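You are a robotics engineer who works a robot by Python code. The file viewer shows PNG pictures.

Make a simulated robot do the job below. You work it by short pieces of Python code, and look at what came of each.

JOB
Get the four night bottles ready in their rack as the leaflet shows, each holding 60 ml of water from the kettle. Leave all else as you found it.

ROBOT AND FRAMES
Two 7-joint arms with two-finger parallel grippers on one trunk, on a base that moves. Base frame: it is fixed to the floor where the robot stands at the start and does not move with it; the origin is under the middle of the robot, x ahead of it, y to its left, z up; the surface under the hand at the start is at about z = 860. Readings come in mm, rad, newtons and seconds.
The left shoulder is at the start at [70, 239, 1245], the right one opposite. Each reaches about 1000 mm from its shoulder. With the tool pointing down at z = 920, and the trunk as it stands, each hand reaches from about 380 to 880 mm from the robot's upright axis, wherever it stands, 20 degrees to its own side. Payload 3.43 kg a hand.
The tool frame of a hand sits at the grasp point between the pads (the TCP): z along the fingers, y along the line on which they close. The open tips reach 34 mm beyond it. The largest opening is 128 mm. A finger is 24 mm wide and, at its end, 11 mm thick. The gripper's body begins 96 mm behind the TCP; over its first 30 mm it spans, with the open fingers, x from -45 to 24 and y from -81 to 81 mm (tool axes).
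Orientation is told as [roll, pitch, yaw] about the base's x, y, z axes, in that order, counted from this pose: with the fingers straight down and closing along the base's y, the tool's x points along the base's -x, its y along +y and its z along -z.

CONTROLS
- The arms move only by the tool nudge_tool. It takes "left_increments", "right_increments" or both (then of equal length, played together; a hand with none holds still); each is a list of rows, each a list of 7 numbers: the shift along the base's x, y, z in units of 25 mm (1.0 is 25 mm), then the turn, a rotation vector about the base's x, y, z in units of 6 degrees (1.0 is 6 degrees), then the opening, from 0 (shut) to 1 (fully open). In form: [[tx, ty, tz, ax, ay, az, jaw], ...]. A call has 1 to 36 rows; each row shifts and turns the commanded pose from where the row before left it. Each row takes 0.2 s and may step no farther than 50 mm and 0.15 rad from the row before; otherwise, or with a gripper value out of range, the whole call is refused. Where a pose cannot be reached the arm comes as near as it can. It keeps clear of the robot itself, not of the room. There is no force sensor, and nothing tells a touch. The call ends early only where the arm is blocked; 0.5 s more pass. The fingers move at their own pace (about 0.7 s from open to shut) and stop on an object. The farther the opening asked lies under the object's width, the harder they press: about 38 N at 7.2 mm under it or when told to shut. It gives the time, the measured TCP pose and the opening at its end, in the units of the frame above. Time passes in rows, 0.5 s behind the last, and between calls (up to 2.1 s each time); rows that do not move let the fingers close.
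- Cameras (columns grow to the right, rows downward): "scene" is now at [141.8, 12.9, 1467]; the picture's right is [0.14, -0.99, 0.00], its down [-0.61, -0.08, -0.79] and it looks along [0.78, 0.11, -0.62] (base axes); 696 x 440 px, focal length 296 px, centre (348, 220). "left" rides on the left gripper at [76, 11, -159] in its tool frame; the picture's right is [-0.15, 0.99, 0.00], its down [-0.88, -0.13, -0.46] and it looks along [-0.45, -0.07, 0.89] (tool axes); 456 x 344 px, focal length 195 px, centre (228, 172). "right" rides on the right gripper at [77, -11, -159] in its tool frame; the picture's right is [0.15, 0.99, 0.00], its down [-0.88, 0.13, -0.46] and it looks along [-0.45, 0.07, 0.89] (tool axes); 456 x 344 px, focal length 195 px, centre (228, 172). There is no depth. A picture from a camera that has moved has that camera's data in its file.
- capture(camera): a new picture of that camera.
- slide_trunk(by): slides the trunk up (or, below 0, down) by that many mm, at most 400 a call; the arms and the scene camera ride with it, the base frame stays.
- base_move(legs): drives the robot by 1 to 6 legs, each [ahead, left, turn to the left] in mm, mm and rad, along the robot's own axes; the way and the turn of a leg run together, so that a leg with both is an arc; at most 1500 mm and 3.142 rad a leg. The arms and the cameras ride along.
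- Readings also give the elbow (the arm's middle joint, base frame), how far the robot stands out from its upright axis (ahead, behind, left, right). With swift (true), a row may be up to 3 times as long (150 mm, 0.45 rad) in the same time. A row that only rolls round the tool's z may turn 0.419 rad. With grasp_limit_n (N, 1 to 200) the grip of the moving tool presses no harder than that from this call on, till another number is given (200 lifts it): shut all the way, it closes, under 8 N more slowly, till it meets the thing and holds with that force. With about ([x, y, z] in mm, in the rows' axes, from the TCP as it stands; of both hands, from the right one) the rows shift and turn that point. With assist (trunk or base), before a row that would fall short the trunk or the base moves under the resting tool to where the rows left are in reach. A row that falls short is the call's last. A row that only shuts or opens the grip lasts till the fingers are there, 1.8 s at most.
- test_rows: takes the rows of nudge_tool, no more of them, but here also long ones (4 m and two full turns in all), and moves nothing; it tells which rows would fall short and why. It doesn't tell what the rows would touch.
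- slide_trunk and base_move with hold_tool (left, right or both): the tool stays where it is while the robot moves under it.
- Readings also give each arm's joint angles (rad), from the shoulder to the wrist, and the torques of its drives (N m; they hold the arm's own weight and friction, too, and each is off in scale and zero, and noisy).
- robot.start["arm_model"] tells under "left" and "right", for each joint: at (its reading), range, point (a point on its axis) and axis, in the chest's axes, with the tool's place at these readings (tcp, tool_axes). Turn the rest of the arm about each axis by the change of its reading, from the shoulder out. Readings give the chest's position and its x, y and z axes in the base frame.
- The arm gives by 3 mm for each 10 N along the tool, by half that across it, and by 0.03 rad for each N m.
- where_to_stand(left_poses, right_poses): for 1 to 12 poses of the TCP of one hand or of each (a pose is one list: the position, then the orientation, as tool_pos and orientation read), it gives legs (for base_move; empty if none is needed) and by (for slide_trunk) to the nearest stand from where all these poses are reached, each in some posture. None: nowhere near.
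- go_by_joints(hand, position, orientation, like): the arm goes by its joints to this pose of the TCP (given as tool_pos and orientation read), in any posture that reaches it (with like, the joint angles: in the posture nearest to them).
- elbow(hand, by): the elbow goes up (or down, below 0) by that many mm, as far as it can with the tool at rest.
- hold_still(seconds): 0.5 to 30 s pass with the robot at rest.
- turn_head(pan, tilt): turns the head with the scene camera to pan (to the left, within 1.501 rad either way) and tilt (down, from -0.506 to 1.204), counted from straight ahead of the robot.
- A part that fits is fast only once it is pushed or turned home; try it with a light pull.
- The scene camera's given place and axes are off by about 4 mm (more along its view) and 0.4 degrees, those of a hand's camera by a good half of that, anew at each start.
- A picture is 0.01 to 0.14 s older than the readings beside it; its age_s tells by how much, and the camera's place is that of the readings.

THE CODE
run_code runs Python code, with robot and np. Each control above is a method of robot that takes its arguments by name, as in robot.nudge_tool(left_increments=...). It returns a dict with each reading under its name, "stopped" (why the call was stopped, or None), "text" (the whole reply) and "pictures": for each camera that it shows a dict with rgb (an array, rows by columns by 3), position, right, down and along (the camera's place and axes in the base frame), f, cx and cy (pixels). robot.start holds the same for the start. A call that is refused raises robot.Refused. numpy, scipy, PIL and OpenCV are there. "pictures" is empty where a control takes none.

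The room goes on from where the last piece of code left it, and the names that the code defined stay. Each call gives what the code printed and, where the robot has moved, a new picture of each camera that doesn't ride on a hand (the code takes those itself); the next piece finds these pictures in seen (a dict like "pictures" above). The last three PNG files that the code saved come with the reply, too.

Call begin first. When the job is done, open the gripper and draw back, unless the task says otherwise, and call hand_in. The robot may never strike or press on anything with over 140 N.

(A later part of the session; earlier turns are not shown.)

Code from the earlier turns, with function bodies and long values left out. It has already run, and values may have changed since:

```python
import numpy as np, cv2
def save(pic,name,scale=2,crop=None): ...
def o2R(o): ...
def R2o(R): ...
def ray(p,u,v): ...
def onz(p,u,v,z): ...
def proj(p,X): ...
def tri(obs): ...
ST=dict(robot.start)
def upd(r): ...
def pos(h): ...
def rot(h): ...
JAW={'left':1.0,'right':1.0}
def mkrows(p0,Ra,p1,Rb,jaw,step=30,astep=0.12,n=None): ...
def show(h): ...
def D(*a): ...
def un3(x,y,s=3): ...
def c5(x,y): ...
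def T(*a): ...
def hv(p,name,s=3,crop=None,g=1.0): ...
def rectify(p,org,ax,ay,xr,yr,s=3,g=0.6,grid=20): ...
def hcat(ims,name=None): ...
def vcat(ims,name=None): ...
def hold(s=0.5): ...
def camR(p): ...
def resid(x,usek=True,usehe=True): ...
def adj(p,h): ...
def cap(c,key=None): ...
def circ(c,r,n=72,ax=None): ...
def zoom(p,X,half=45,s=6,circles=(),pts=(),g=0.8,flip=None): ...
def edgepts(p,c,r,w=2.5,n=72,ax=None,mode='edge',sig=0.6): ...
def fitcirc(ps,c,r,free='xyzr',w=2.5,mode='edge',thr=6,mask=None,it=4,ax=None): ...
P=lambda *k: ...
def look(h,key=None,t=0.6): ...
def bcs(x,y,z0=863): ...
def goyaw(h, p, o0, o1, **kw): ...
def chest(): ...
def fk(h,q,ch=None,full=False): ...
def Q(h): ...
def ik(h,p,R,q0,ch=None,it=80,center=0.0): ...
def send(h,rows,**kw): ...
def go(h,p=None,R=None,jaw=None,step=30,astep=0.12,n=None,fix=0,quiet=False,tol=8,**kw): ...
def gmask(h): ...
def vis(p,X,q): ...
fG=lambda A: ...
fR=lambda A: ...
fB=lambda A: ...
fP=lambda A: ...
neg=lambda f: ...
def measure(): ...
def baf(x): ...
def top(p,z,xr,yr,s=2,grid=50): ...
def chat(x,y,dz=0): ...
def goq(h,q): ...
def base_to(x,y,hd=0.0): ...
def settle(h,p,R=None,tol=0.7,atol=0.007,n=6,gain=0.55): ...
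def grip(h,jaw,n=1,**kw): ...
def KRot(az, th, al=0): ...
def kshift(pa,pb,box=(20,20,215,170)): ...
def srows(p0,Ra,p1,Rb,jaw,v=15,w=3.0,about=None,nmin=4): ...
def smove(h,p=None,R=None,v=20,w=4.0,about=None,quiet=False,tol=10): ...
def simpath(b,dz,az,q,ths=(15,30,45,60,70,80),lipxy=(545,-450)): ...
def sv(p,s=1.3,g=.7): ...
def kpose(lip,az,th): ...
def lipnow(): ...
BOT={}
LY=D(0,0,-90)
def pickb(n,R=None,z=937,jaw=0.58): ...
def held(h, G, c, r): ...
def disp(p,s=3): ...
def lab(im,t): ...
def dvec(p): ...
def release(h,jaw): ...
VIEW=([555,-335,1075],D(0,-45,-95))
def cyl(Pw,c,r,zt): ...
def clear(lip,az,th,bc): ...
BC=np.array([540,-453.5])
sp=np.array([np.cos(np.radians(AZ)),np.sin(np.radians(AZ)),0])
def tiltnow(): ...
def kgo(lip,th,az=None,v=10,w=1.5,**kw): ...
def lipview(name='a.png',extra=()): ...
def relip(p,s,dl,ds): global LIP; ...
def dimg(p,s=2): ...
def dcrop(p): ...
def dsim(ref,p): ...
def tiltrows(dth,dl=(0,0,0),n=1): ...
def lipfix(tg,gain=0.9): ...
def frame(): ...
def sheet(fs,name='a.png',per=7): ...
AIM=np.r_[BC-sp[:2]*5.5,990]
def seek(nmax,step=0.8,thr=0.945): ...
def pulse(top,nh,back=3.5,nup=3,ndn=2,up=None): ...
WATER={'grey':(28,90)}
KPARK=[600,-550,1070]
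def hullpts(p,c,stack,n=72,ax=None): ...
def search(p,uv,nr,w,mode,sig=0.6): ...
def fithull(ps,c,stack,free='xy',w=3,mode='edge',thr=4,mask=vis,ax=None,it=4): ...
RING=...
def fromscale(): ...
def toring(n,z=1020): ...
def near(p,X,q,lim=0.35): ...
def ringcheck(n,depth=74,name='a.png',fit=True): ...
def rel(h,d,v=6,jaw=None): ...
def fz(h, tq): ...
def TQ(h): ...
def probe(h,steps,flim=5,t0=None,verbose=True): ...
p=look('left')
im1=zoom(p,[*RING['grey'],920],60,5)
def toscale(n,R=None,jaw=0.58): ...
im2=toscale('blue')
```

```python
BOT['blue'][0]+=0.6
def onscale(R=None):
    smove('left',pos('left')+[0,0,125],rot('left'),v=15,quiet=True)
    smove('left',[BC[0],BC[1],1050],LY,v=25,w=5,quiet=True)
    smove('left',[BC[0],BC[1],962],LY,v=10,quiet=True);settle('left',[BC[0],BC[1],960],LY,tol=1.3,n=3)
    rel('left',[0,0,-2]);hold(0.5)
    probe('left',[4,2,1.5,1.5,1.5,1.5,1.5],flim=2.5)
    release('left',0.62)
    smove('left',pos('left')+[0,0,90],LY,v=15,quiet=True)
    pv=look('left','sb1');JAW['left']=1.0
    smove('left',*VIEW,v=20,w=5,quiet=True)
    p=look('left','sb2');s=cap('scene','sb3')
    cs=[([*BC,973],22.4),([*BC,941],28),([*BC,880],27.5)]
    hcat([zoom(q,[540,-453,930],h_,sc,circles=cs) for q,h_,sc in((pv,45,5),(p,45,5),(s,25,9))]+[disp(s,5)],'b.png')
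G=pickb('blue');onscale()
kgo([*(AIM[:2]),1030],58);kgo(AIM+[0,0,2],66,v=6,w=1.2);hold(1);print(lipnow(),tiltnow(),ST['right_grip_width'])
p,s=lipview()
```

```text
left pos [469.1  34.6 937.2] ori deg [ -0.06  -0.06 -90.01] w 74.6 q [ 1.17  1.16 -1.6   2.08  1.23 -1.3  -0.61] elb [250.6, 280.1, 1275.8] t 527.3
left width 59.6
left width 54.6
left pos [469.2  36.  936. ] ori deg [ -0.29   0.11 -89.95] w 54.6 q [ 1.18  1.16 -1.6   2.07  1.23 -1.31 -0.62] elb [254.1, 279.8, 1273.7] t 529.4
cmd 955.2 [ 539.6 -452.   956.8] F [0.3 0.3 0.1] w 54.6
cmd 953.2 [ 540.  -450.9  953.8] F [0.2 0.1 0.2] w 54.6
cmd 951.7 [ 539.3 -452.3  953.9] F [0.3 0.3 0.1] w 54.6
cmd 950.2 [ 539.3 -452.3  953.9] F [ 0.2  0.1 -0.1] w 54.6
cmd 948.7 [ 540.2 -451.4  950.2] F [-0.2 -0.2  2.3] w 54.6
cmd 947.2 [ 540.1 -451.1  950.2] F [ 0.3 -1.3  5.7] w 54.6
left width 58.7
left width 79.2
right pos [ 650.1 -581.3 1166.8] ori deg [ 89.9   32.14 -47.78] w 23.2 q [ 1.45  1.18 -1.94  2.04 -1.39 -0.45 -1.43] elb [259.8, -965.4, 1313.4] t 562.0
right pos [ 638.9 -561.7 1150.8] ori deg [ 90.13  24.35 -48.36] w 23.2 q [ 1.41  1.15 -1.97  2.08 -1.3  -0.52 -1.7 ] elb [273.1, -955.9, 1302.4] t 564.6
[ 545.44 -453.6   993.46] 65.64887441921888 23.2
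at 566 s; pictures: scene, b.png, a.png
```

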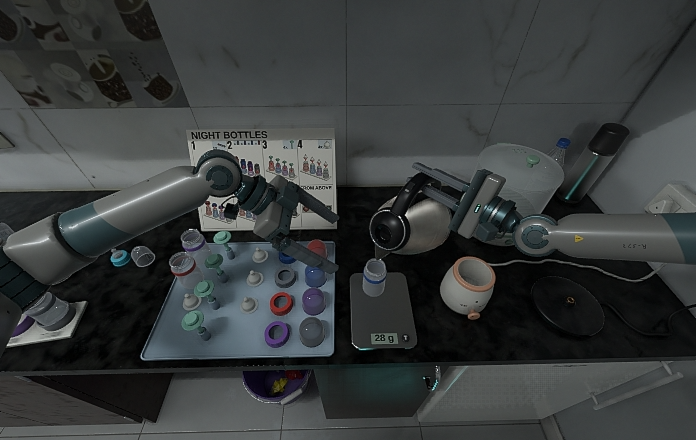

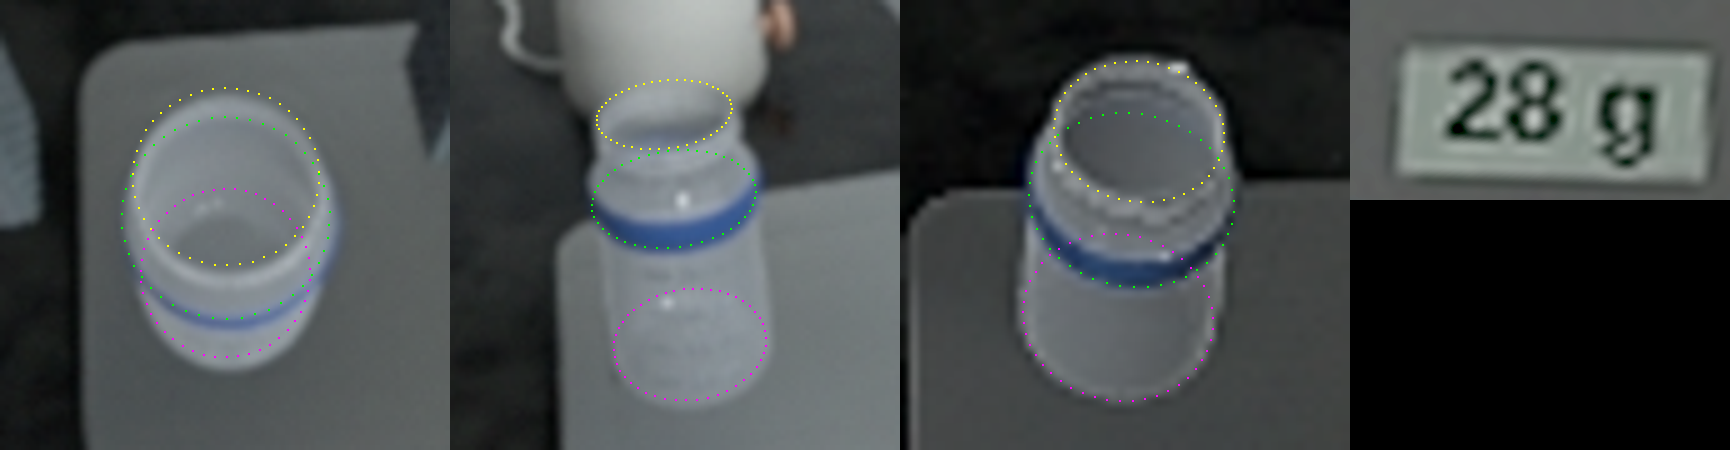

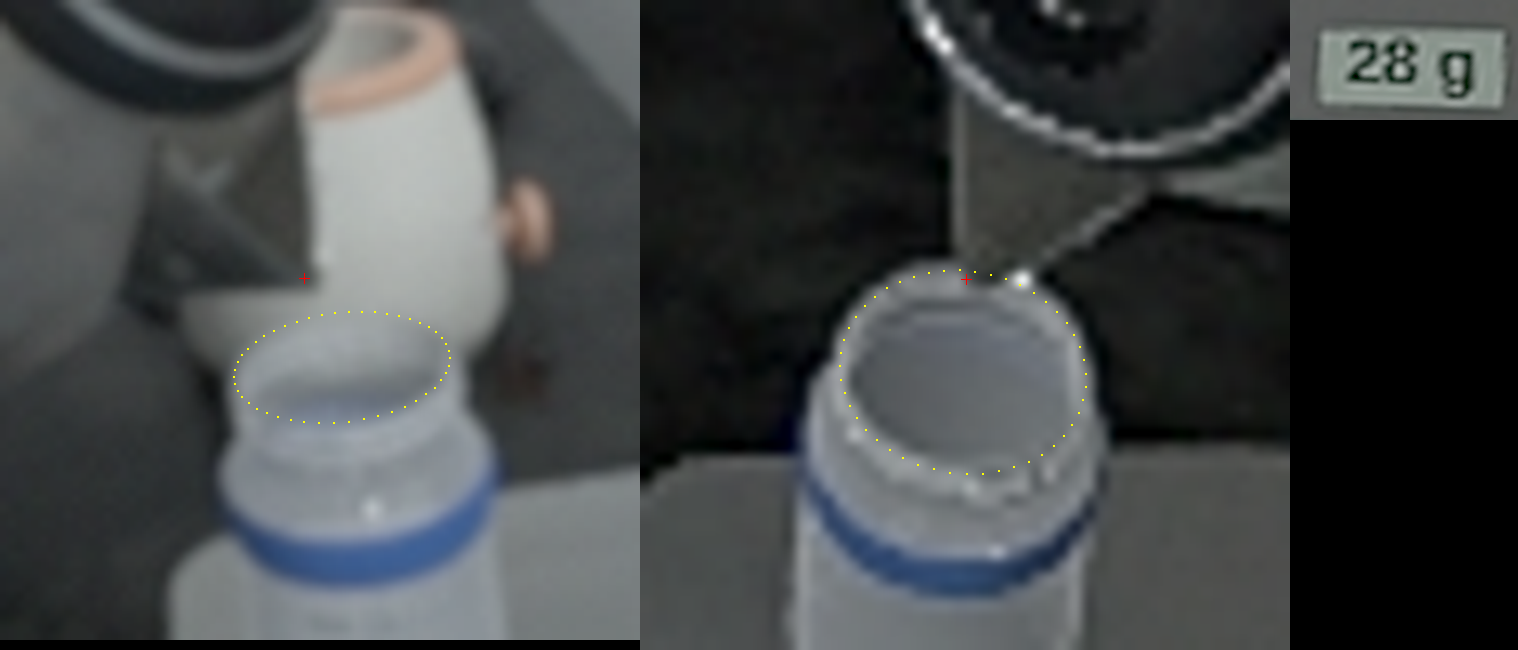

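```python
show('left');print(ST['left_elbow'])
BC0=BC.copy();BC=np.array([539.8,-451.2]);relip(p,s,[0.8,0.6],[1.2,0.3]);AIM=np.r_[BC-sp[:2]*6,990]
send('right',tiltrows(70-tiltnow(),(AIM-lipnow())*.8,6));hold(1);print(tiltnow(),lipnow(),ST['right_grip_width'])
pulse(74.0,12)
```

```text
left pos [ 555.2 -334.  1077.3] ori deg [ -0.06 -44.92 -94.54] w 127.5 q [ 1.12  0.62 -1.22  1.89  1.63 -1.06 -0.56] elb [401.2, 129.8, 1197.8] t 565.6
[401.2, 129.8, 1197.8]
lip [ 544.64 -456.16  991.58] [array([-0.1,  0.4]), array([0.5, 0.3])] [  63.27 -203.74   -0.63]
70.11800753989263 [ 543.29 -454.98  990.13] 23.2
from 70.12 by 3.88 hold 12 -> 70.92; took 3.9 [ 542.21 -460.24  989.64] 23.2
at 574 s; pictures: scene, a.png
```

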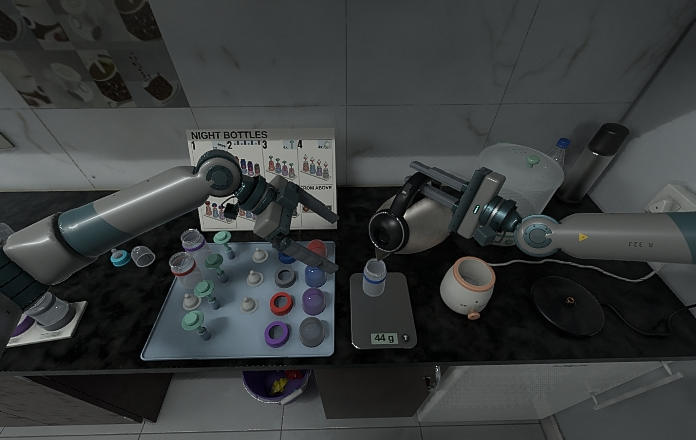

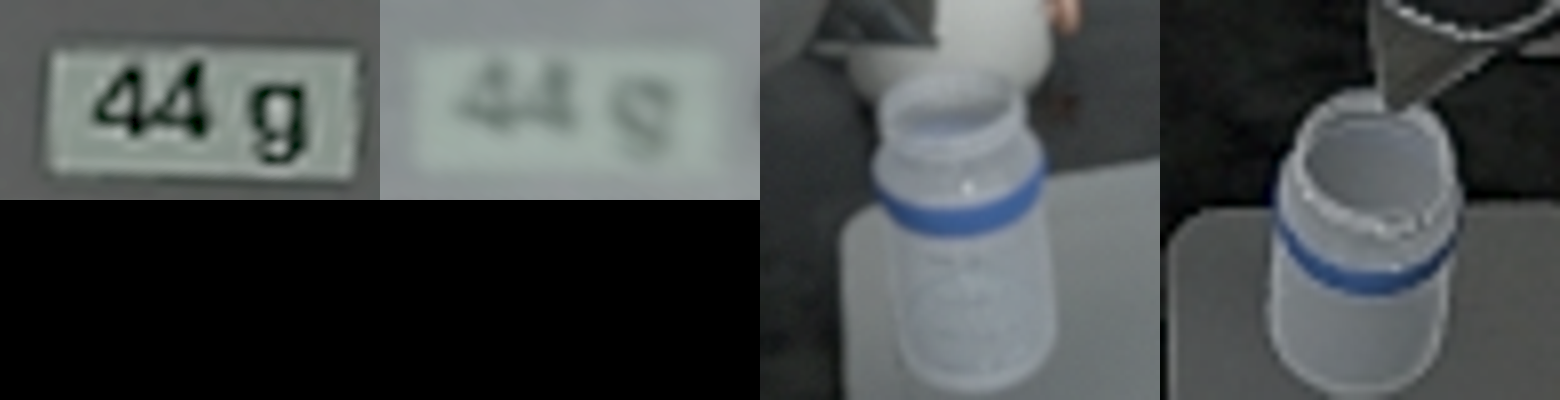

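```python
pulse(None,15,up=4.6)
```

```text
from 70.92 by 4.60 hold 15 -> 71.89; took 4.5 [ 543.46 -456.56  989.82] 22.7
at 581 s; pictures: scene, a.png
```

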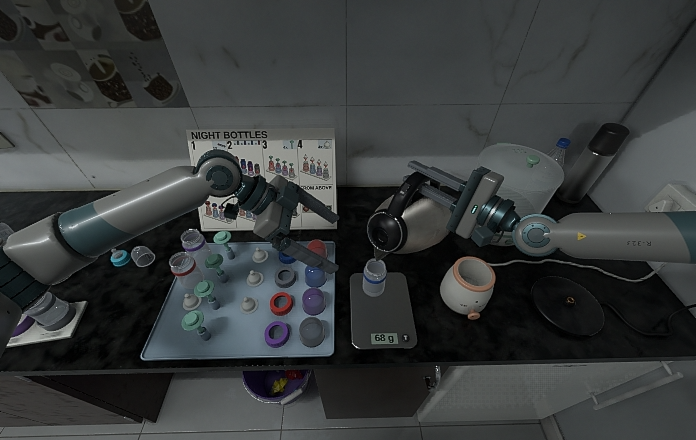

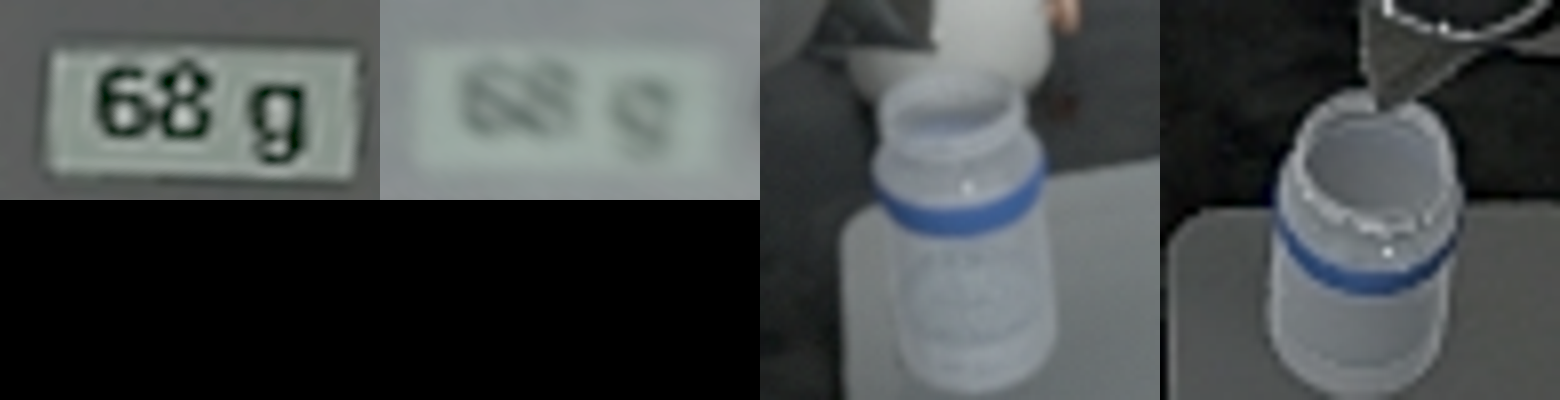

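```python
pulse(None,12,up=4.0)
```

```text
from 71.89 by 4.00 hold 12 -> 72.52; took 4.2 [ 544.88 -457.98  988.57] 22.7
at 587 s; pictures: scene, a.png
```

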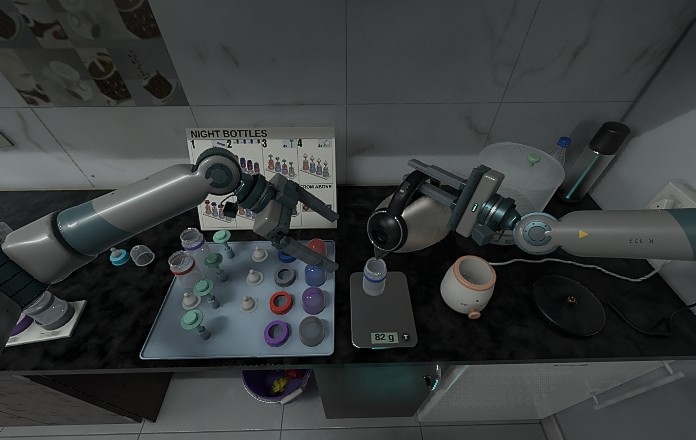

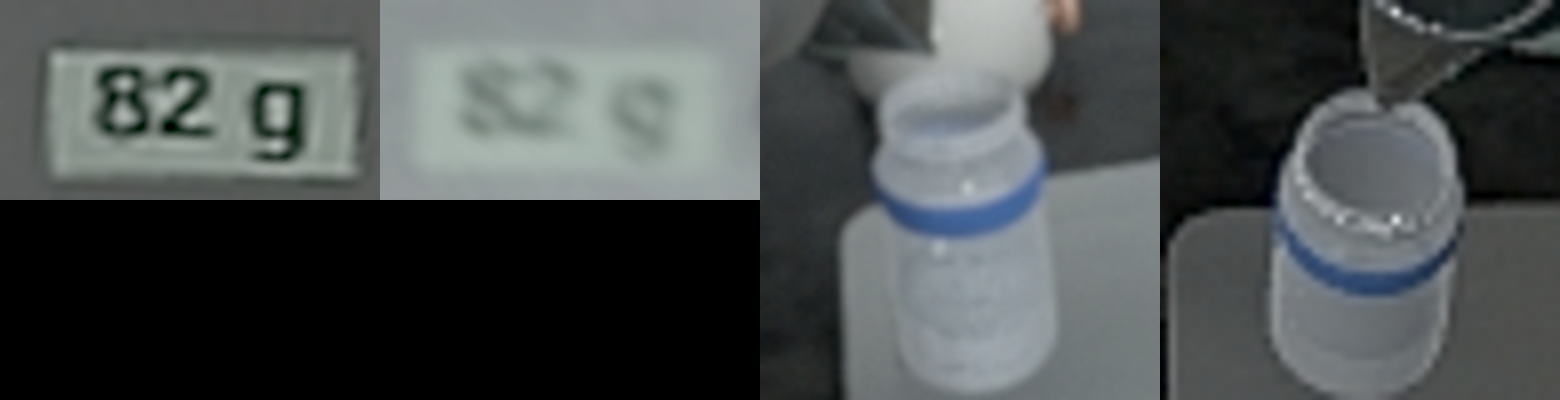

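```python
pulse(None,6,up=3.65)
```

```text
from 72.52 by 3.65 hold 6 -> 72.58; took 2.8 [ 542.65 -456.34  988.05] 22.7
at 592 s; pictures: scene, a.png
```

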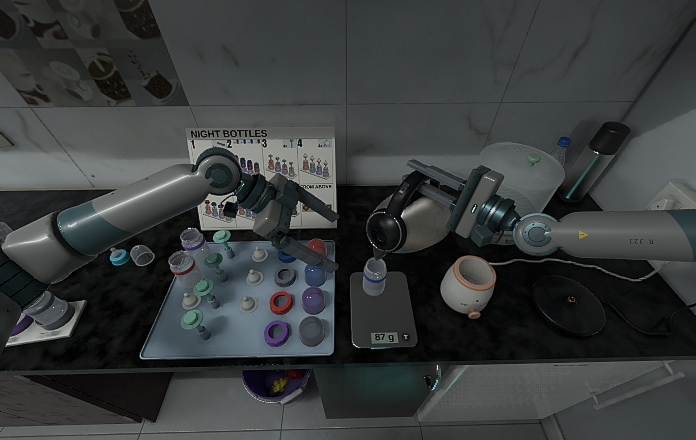

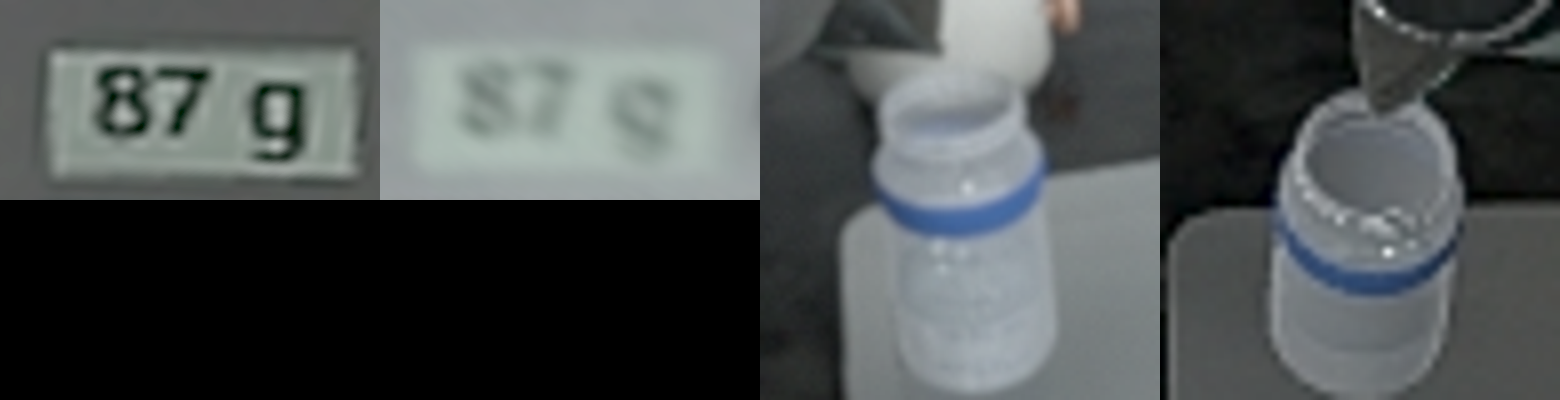

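```python
WATER['blue']=(28,87);LASTTOP=72.58+3.5
def kpark():
    send('right',tiltrows(-6,[0,0,6],4));kgo([560,-480,1040],60,quiet=True);kgo(KPARK,58)
    s=cap('scene');return disp(s,5)
kpark().save('b.png')
upd(robot.elbow(hand='left',by=80));show('left')
def fromscale():
    JAW['left']=0.62
    smove('left',[BC[0],BC[1]+60,1065],LY,v=20,w=5,quiet=True)
    smove('left',[BC[0],BC[1],1045],LY,v=20,quiet=True)
    BOT['sc']=np.r_[BC,0];G=pickb('sc',z=951,jaw=0.6)
    smove('left',pos('left')+[0,0,115],LY,v=12,quiet=True);return G
G=fromscale()
def toring(n,z=1020):
    smove('left',[530,-50,1066],LY,v=22,quiet=True)
    smove('left',[*RING[n],1066],LY,v=26,quiet=True)
    smove('left',[*RING[n],z],LY,v=10)
print(ik('left',[*RING['blue'],944],LY,[1.4,1.3,-1.7,1,1.6,-1.3,-1.8]))
toring('blue');d=ringcheck('blue')
```

```text
right pos [ 709.6 -670.2 1207.4] ori deg [ 89.84  31.97 -47.78] w 22.7 q [ 1.61  1.22 -1.99  1.78 -2.05 -0.41 -0.64] elb [249.7, -970.1, 1339.0] t 598.5
left pos [ 555.  -334.2 1077.7] ori deg [ -0.06 -45.03 -94.65] w 127.5 q [ 1.4   0.67 -1.58  1.9   1.8  -0.8  -0.59] elb [418.9, 141.3, 1274.9] t 600.0
left pos [ 539.1 -450.8  949.7] ori deg [  0.17  -0.34 -89.73] w 76.8 q [ 1.52 -0.01 -1.95  1.54  1.52 -1.19  0.  ] elb [493.6, -135.7, 1315.7] t 611.2
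left width 60.0
left width 54.9
left pos [ 538.7 -451.1  950.1] ori deg [ -0.06  -0.23 -89.73] w 54.9 q [ 1.52 -0.01 -1.95  1.54  1.53 -1.19 -0.  ] elb [497.1, -135.4, 1313.5] t 613.0
(array([ 1.23,  1.09, -1.66,  0.45,  1.87, -1.26, -2.26]), np.float64(0.0028303287153810123))
left pos [ 512.4  489.6 1019.4] ori deg [ -0.17  -0.06 -89.67] w 54.9 q [ 1.5   1.22 -1.88  0.71  1.84 -1.31 -2.11] elb [243.5, 290.0, 1333.7] t 632.0
tool-axis point [511.65 489.1  944.81] bottle [511.85 490.58 944.81] 0.27 25 ring [512.98 487.19] 0.22 29 ring-bottle [ 1.13 -3.39] ring-axis [ 1.33 -1.9 ]
at 633 s; pictures: scene, b.png, a.png
```

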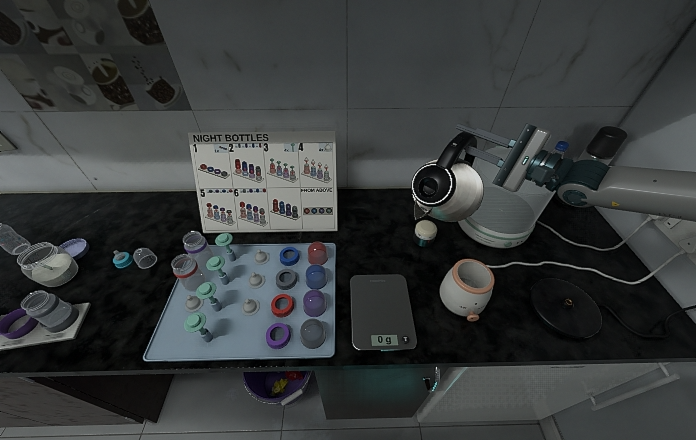

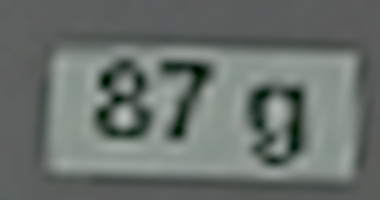

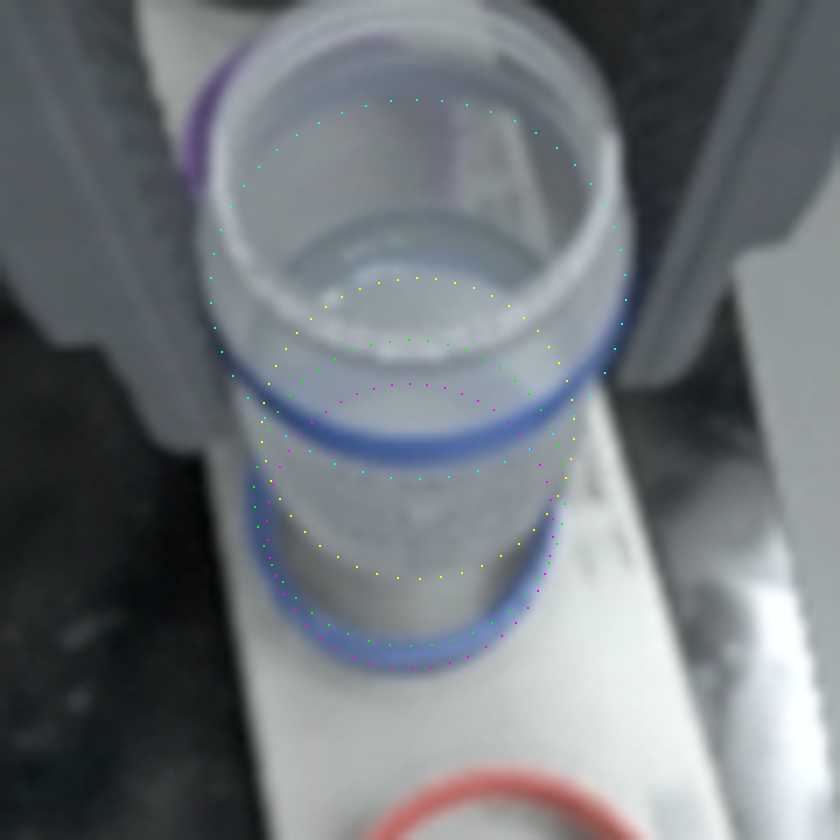

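```python
rel('left',[2.2,-0.8,-44]);show('left');d=ringcheck('blue')
```

```text
left pos [513.5 490.3 975.6] ori deg [ -0.17  -0.06 -89.67] w 54.9 q [ 1.38  1.18 -1.81  0.64  1.87 -1.26 -2.15] elb [254.2, 283.3, 1306.7] t 634.7
tool-axis point [512.55 489.8  903.11] bottle [513.57 491.13 903.11] 0.12 26 ring [512.13 487.31] 0.16 25 ring-bottle [-1.44 -3.82] ring-axis [-0.42 -2.49]
at 635 s; pictures: scene, a.png
```

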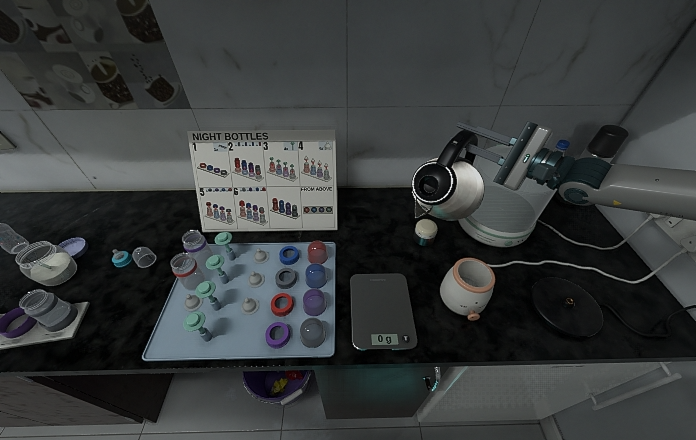

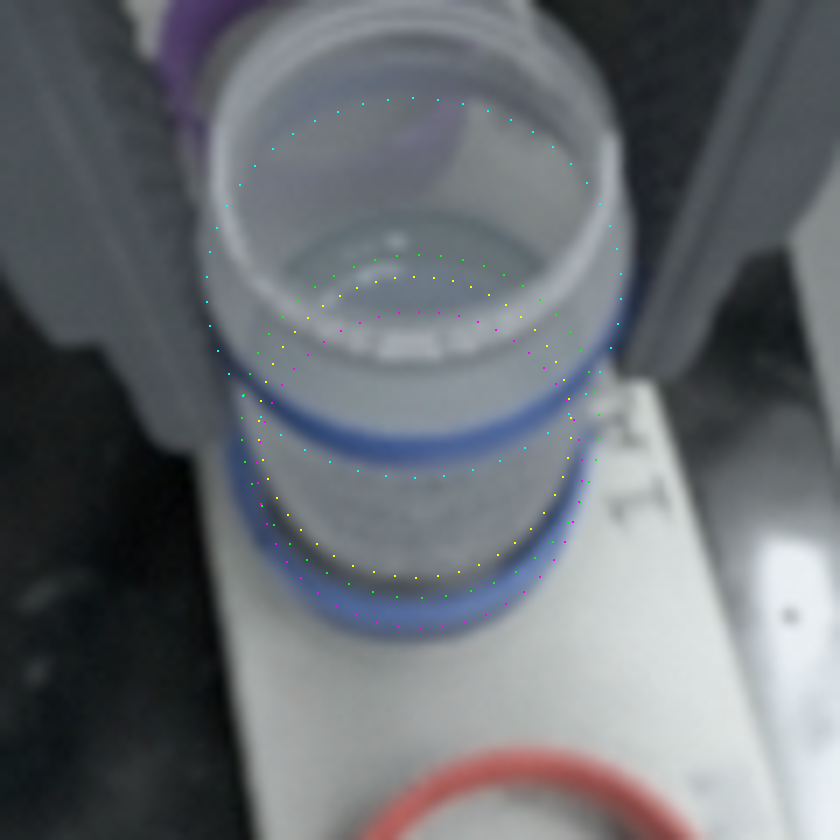

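```python
def intoring(trim=(0,0)):
    rel('left',[trim[0],trim[1],-1]);hold(0.5)
    probe('left',[4,4,4,8,6,3,2,2,2,2],flim=3.5)
    ok=pos('left')[2]<947.5;print('seated',ok);return ok
if intoring((0.7,-0.8)):
    rel('left',[0,0,1]);release('left',0.62)
    smove('left',pos('left')+[0,0,100],LY,v=15,quiet=True)
p=look('left');im1=zoom(p,[*RING['blue'],920],60,5);im1.save('a.png')
```

```text
cmd 970.9 [515.3 488.3 970.6] F [ 0.4  0.1 -0.6] w 54.9
cmd 966.9 [515.1 488.1 967. ] F [ 0.4 -0.1 -0.8] w 54.9
cmd 962.9 [513.8 488.6 963.2] F [ 0.6 -0.2 -1. ] w 54.9
cmd 954.9 [513.6 488.1 954.7] F [ 0.9 -0.4 -1.5] w 54.9
cmd 948.9 [514.6 488.2 949. ] F [ 0.9 -0.4 -0.9] w 54.9
cmd 945.9 [514.6 488.  946.5] F [ 1.1 -0.6 -1.4] w 54.9
cmd 943.9 [514.4 488.3 944.8] F [ 1.  -0.4 -1.5] w 54.9
cmd 941.9 [514.4 488.5 944.7] F [ 0.8 -1.5  4.2] w 54.9
seated True
left width 58.7
left width 79.8
at 651 s; pictures: scene, a.png
```

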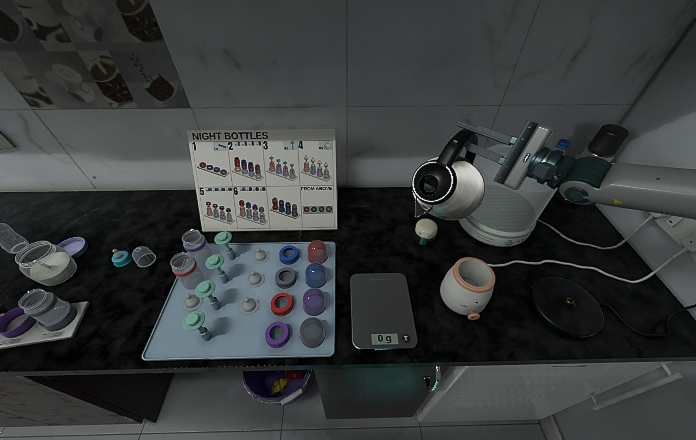

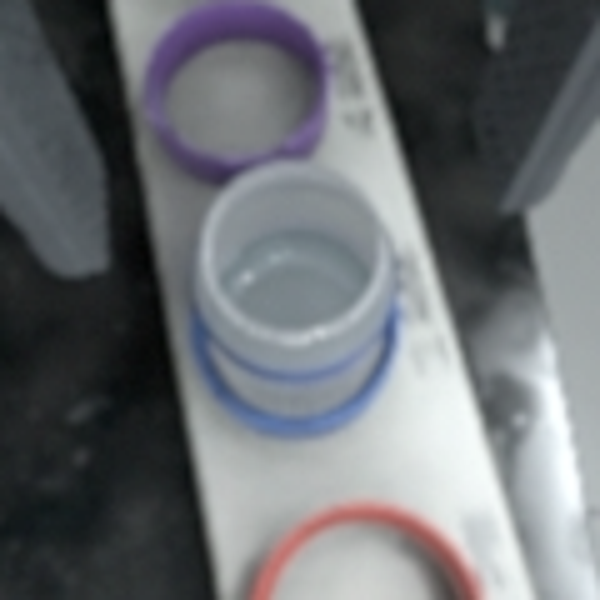

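```python
RP=D(0,0,-49)
toscale('purple',RP).save('a.png');show('left')
```

```text
left pos [ 688.5   18.9 1046.2] ori deg [  0.29   0.   -48.82] w 73.6 q [ 1.65  0.78 -1.89  1.42  1.66 -1.31 -0.24] elb [395.1, 178.4, 1365.0] t 656.9
at 657 s; pictures: scene, a.png
```

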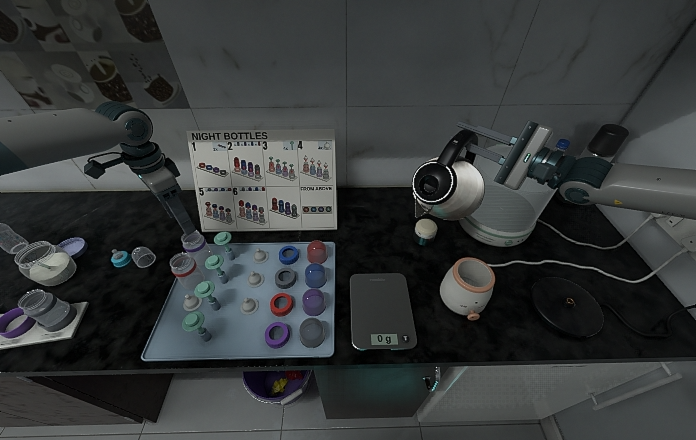

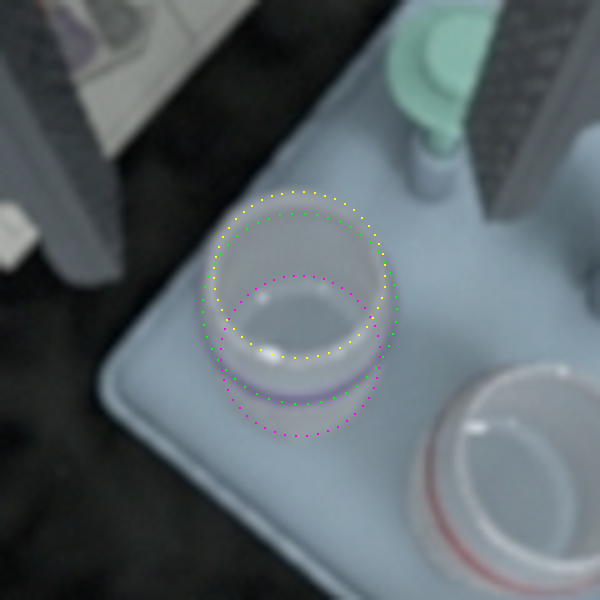

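```python
BOT['purple'][:2]+=[0.7,0.5]
G=pickb('purple',RP,jaw=0.56);BC=np.array([540,-453.]);onscale()
AIM=np.r_[BC-sp[:2]*6,990]
kgo([*(AIM[:2]),1030],60);kgo(AIM+[0,0,2],68,v=6,w=1.2);hold(1);print(lipnow(),tiltnow(),ST['right_grip_width'])
p,s=lipview()
```

```text
left pos [690.   19.5 936.5] ori deg [ -0.06  -0.11 -48.93] w 72.2 q [ 1.48  0.73 -1.91  1.32  1.61 -1.16 -0.27] elb [405.2, 160.8, 1303.8] t 664.1
left width 59.8
left width 54.2
left pos [690.5  19.2 936.5] ori deg [  0.     0.29 -48.93] w 54.2 q [ 1.48  0.73 -1.91  1.31  1.61 -1.17 -0.27] elb [406.1, 162.4, 1305.8] t 666.1
cmd 955.5 [ 539.8 -452.8  954.6] F [ 0.1  0.1 -0.1] w 54.2
cmd 953.5 [ 540.3 -452.6  951.1] F [0.2 0.3 0.1] w 54.2
cmd 952.0 [ 541.3 -452.4  949. ] F [ 0.4  0.  -0.2] w 54.2
cmd 950.5 [ 541.2 -452.4  948.9] F [0.4 0.6 3.3] w 54.2
left width 58.4
left width 79.5
right pos [ 649.1 -572.2 1175.1] ori deg [ 89.78  30.08 -48.3 ] w 23.0 q [ 1.41  1.19 -1.87  2.07 -1.29 -0.42 -1.57] elb [259.1, -962.1, 1307.1] t 698.7
right pos [ 633.1 -557.  1157.2] ori deg [ 90.07  22.06 -47.56] w 23.0 q [ 1.39  1.16 -1.92  2.09 -1.28 -0.49 -1.76] elb [267.4, -959.6, 1302.4] t 701.3
[ 541.6  -457.52  992.04] 67.94052472415115 23.0
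at 702 s; pictures: scene, b.png, a.png
```

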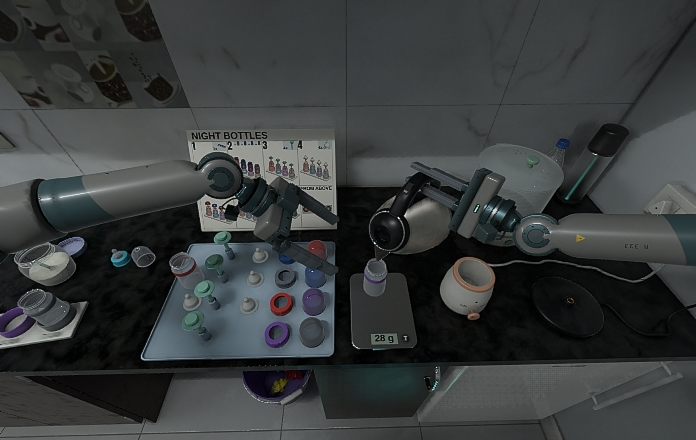

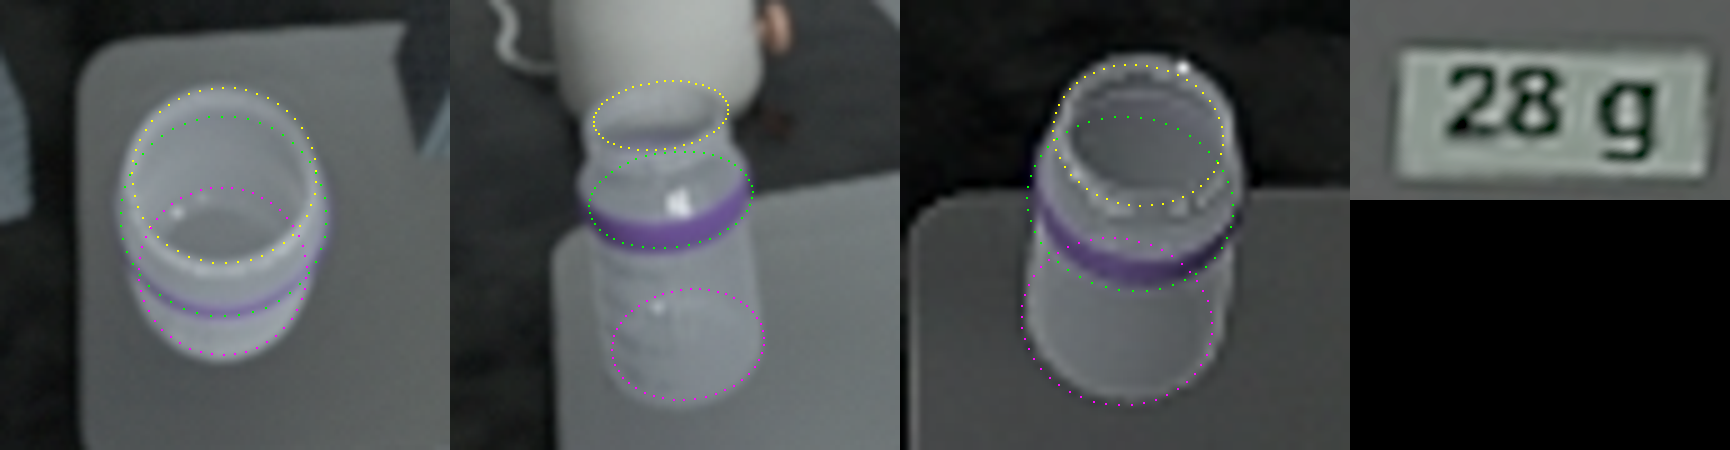

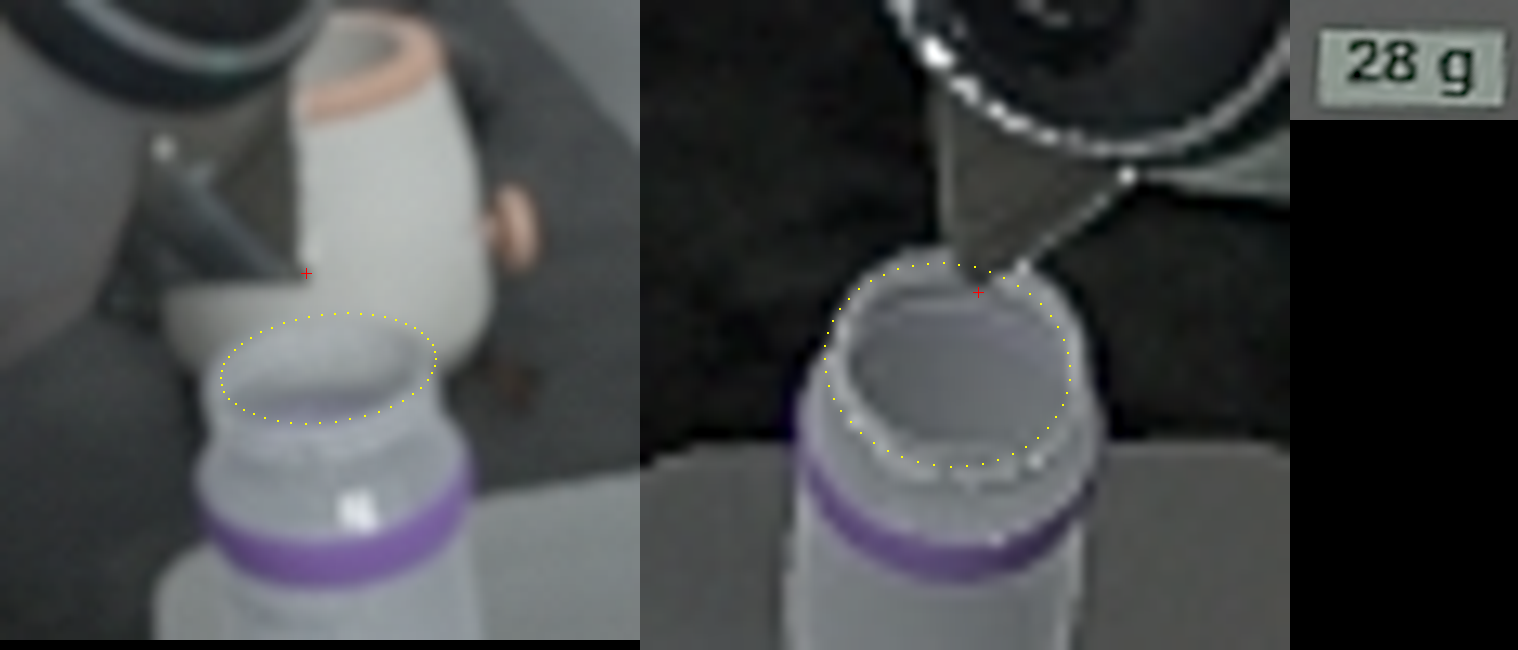

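```python
BC=np.array([541,-452.5]);AIM=np.r_[BC-sp[:2]*6,991]
send('right',tiltrows(72.3-tiltnow(),(AIM-lipnow())*.8,6));hold(1);print(tiltnow(),lipnow(),ST['right_grip_width'])
pulse(76.3,13)
```

```text
72.4671156264711 [ 545.32 -457.65  990.49] 23.0
from 72.47 by 3.83 hold 13 -> 72.87; took 4.2 [ 545.8  -457.11  989.54] 23.0
at 712 s; pictures: scene, a.png
```

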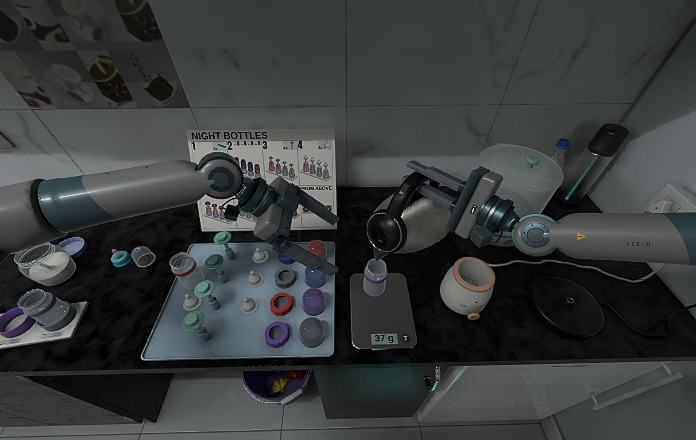

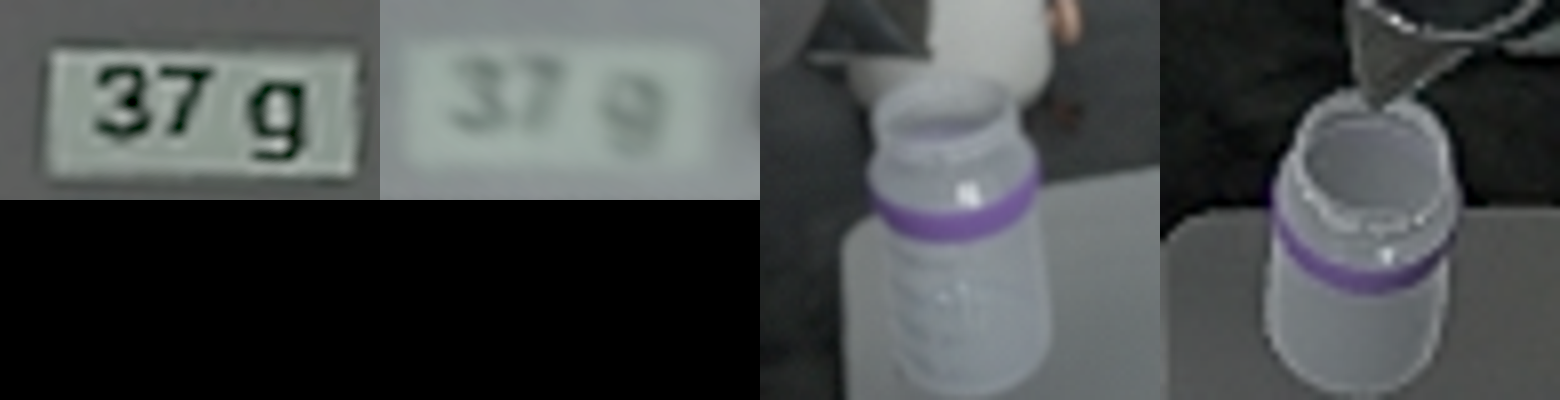

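```python
pulse(None,16,up=4.8)
```

```text
from 72.87 by 4.80 hold 16 -> 74.13; took 4.8 [ 545.62 -458.15  992.04] 23.0
at 718 s; pictures: scene, a.png
```

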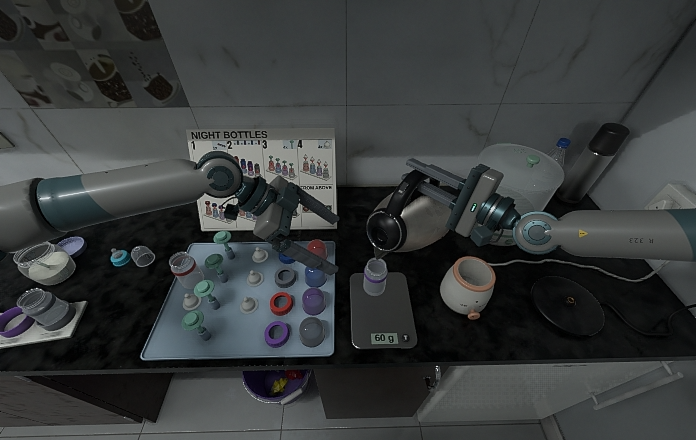

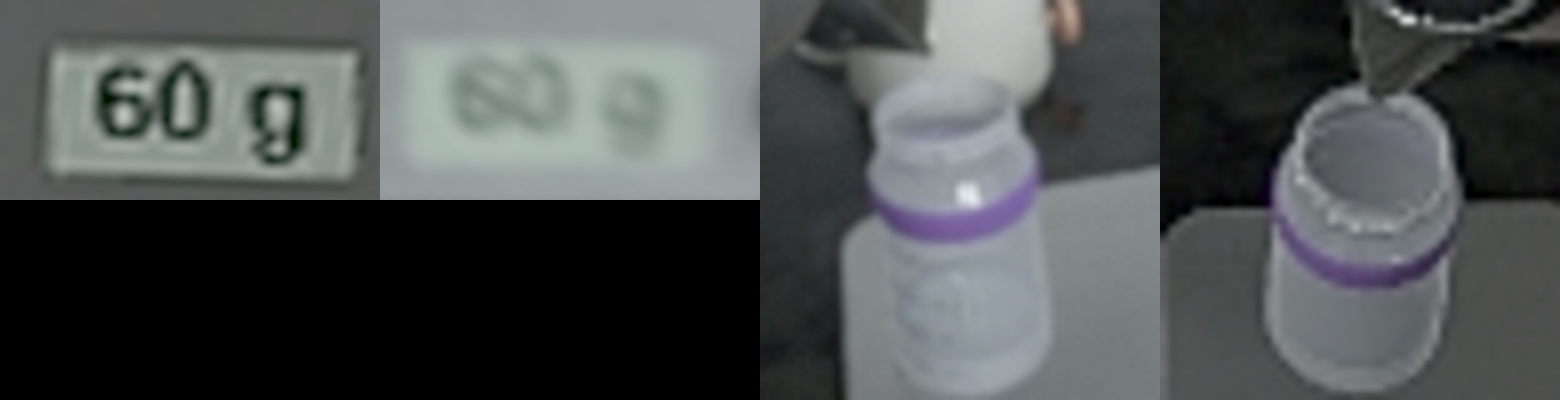

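```python
pulse(None,15,up=4.4)
```

```text
from 74.13 by 4.40 hold 15 -> 75.27; took 4.7 [ 544.17 -458.99  990.74] 23.0
at 725 s; pictures: scene, a.png
```

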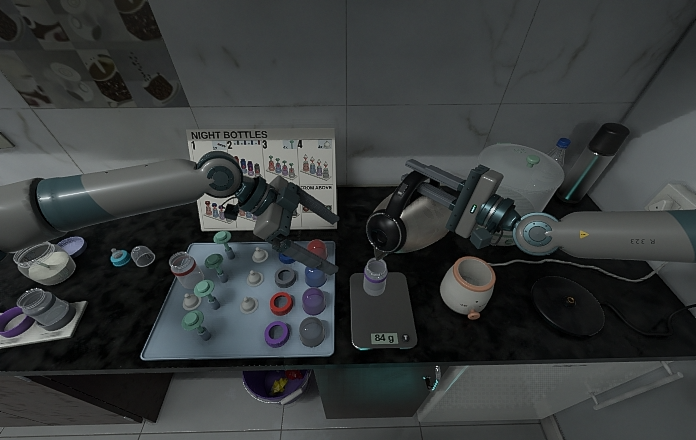

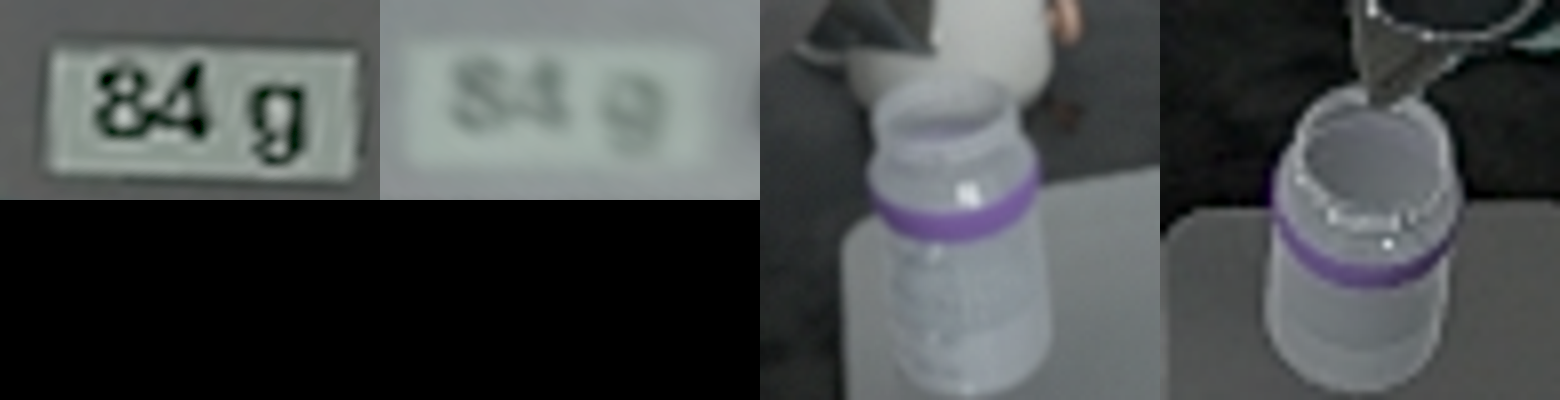

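```python
pulse(None,4,up=3.6)
```

```text
from 75.27 by 3.60 hold 4 -> 75.39; took 2.4 [ 545.43 -458.44  990.91] 23.0
at 730 s; pictures: scene, a.png
```

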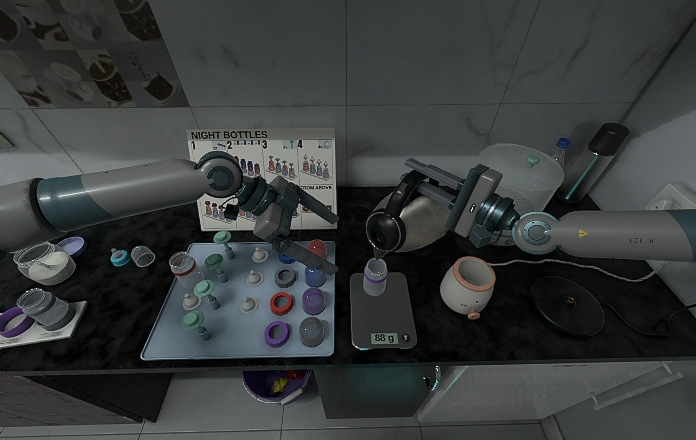

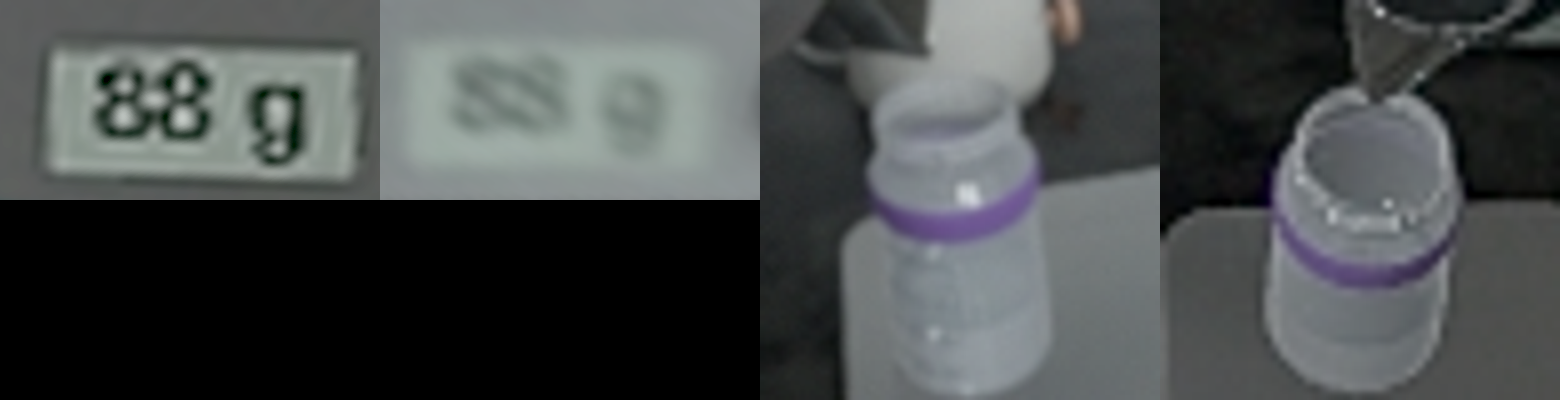

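```python
WATER['purple']=(28,88)
kpark().save('b.png')
G=fromscale();toring('purple');d=ringcheck('purple',name='c.png')
rel('left',[0,0,-44]);show('left');d=ringcheck('purple')
```

```text
right pos [ 711.3 -671.7 1209.7] ori deg [ 89.84  31.97 -48.3 ] w 23.0 q [ 1.56  1.22 -1.94  1.78 -2.05 -0.4  -0.65] elb [248.4, -970.4, 1338.8] t 736.6
left pos [ 540.7 -452.1  950.8] ori deg [  0.06   0.29 -90.13] w 76.7 q [ 1.48 -0.01 -1.91  1.52  1.49 -1.24 -0.02] elb [493.7, -130.9, 1302.5] t 747.3
left width 59.7
left width 54.8
left pos [ 540.5 -452.3  950.8] ori deg [ -0.46   0.17 -90.13] w 54.8 q [ 1.48 -0.01 -1.9   1.51  1.49 -1.24 -0.03] elb [494.6, -130.2, 1303.1] t 749.4
left pos [ 521.5  399.4 1021.7] ori deg [  0.17   0.11 -89.61] w 54.8 q [ 1.58  1.33 -1.89  1.17  1.7  -1.28 -1.74] elb [201.6, 308.2, 1350.7] t 767.0
tool-axis point [522.12 398.39 948.01] bottle [522.76 398.47 948.01] 0.27 19 ring [520.63 399.36] 0.15 30 ring-bottle [-2.13  0.89] ring-axis [-1.48  0.96]
left pos [519.5 399.1 976.2] ori deg [  0.17   0.11 -89.61] w 54.8 q [ 1.46  1.3  -1.85  1.13  1.71 -1.2  -1.76] elb [210.6, 303.2, 1332.8] t 769.6
tool-axis point [518.92 399.09 902.51] bottle [519.65 399.36 902.51] 0.13 28 ring [519.08 399.02] 0.24 28 ring-bottle [-0.58 -0.34] ring-axis [ 0.16 -0.08]
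at 770 s; pictures: scene, b.png, c.png, a.png
```

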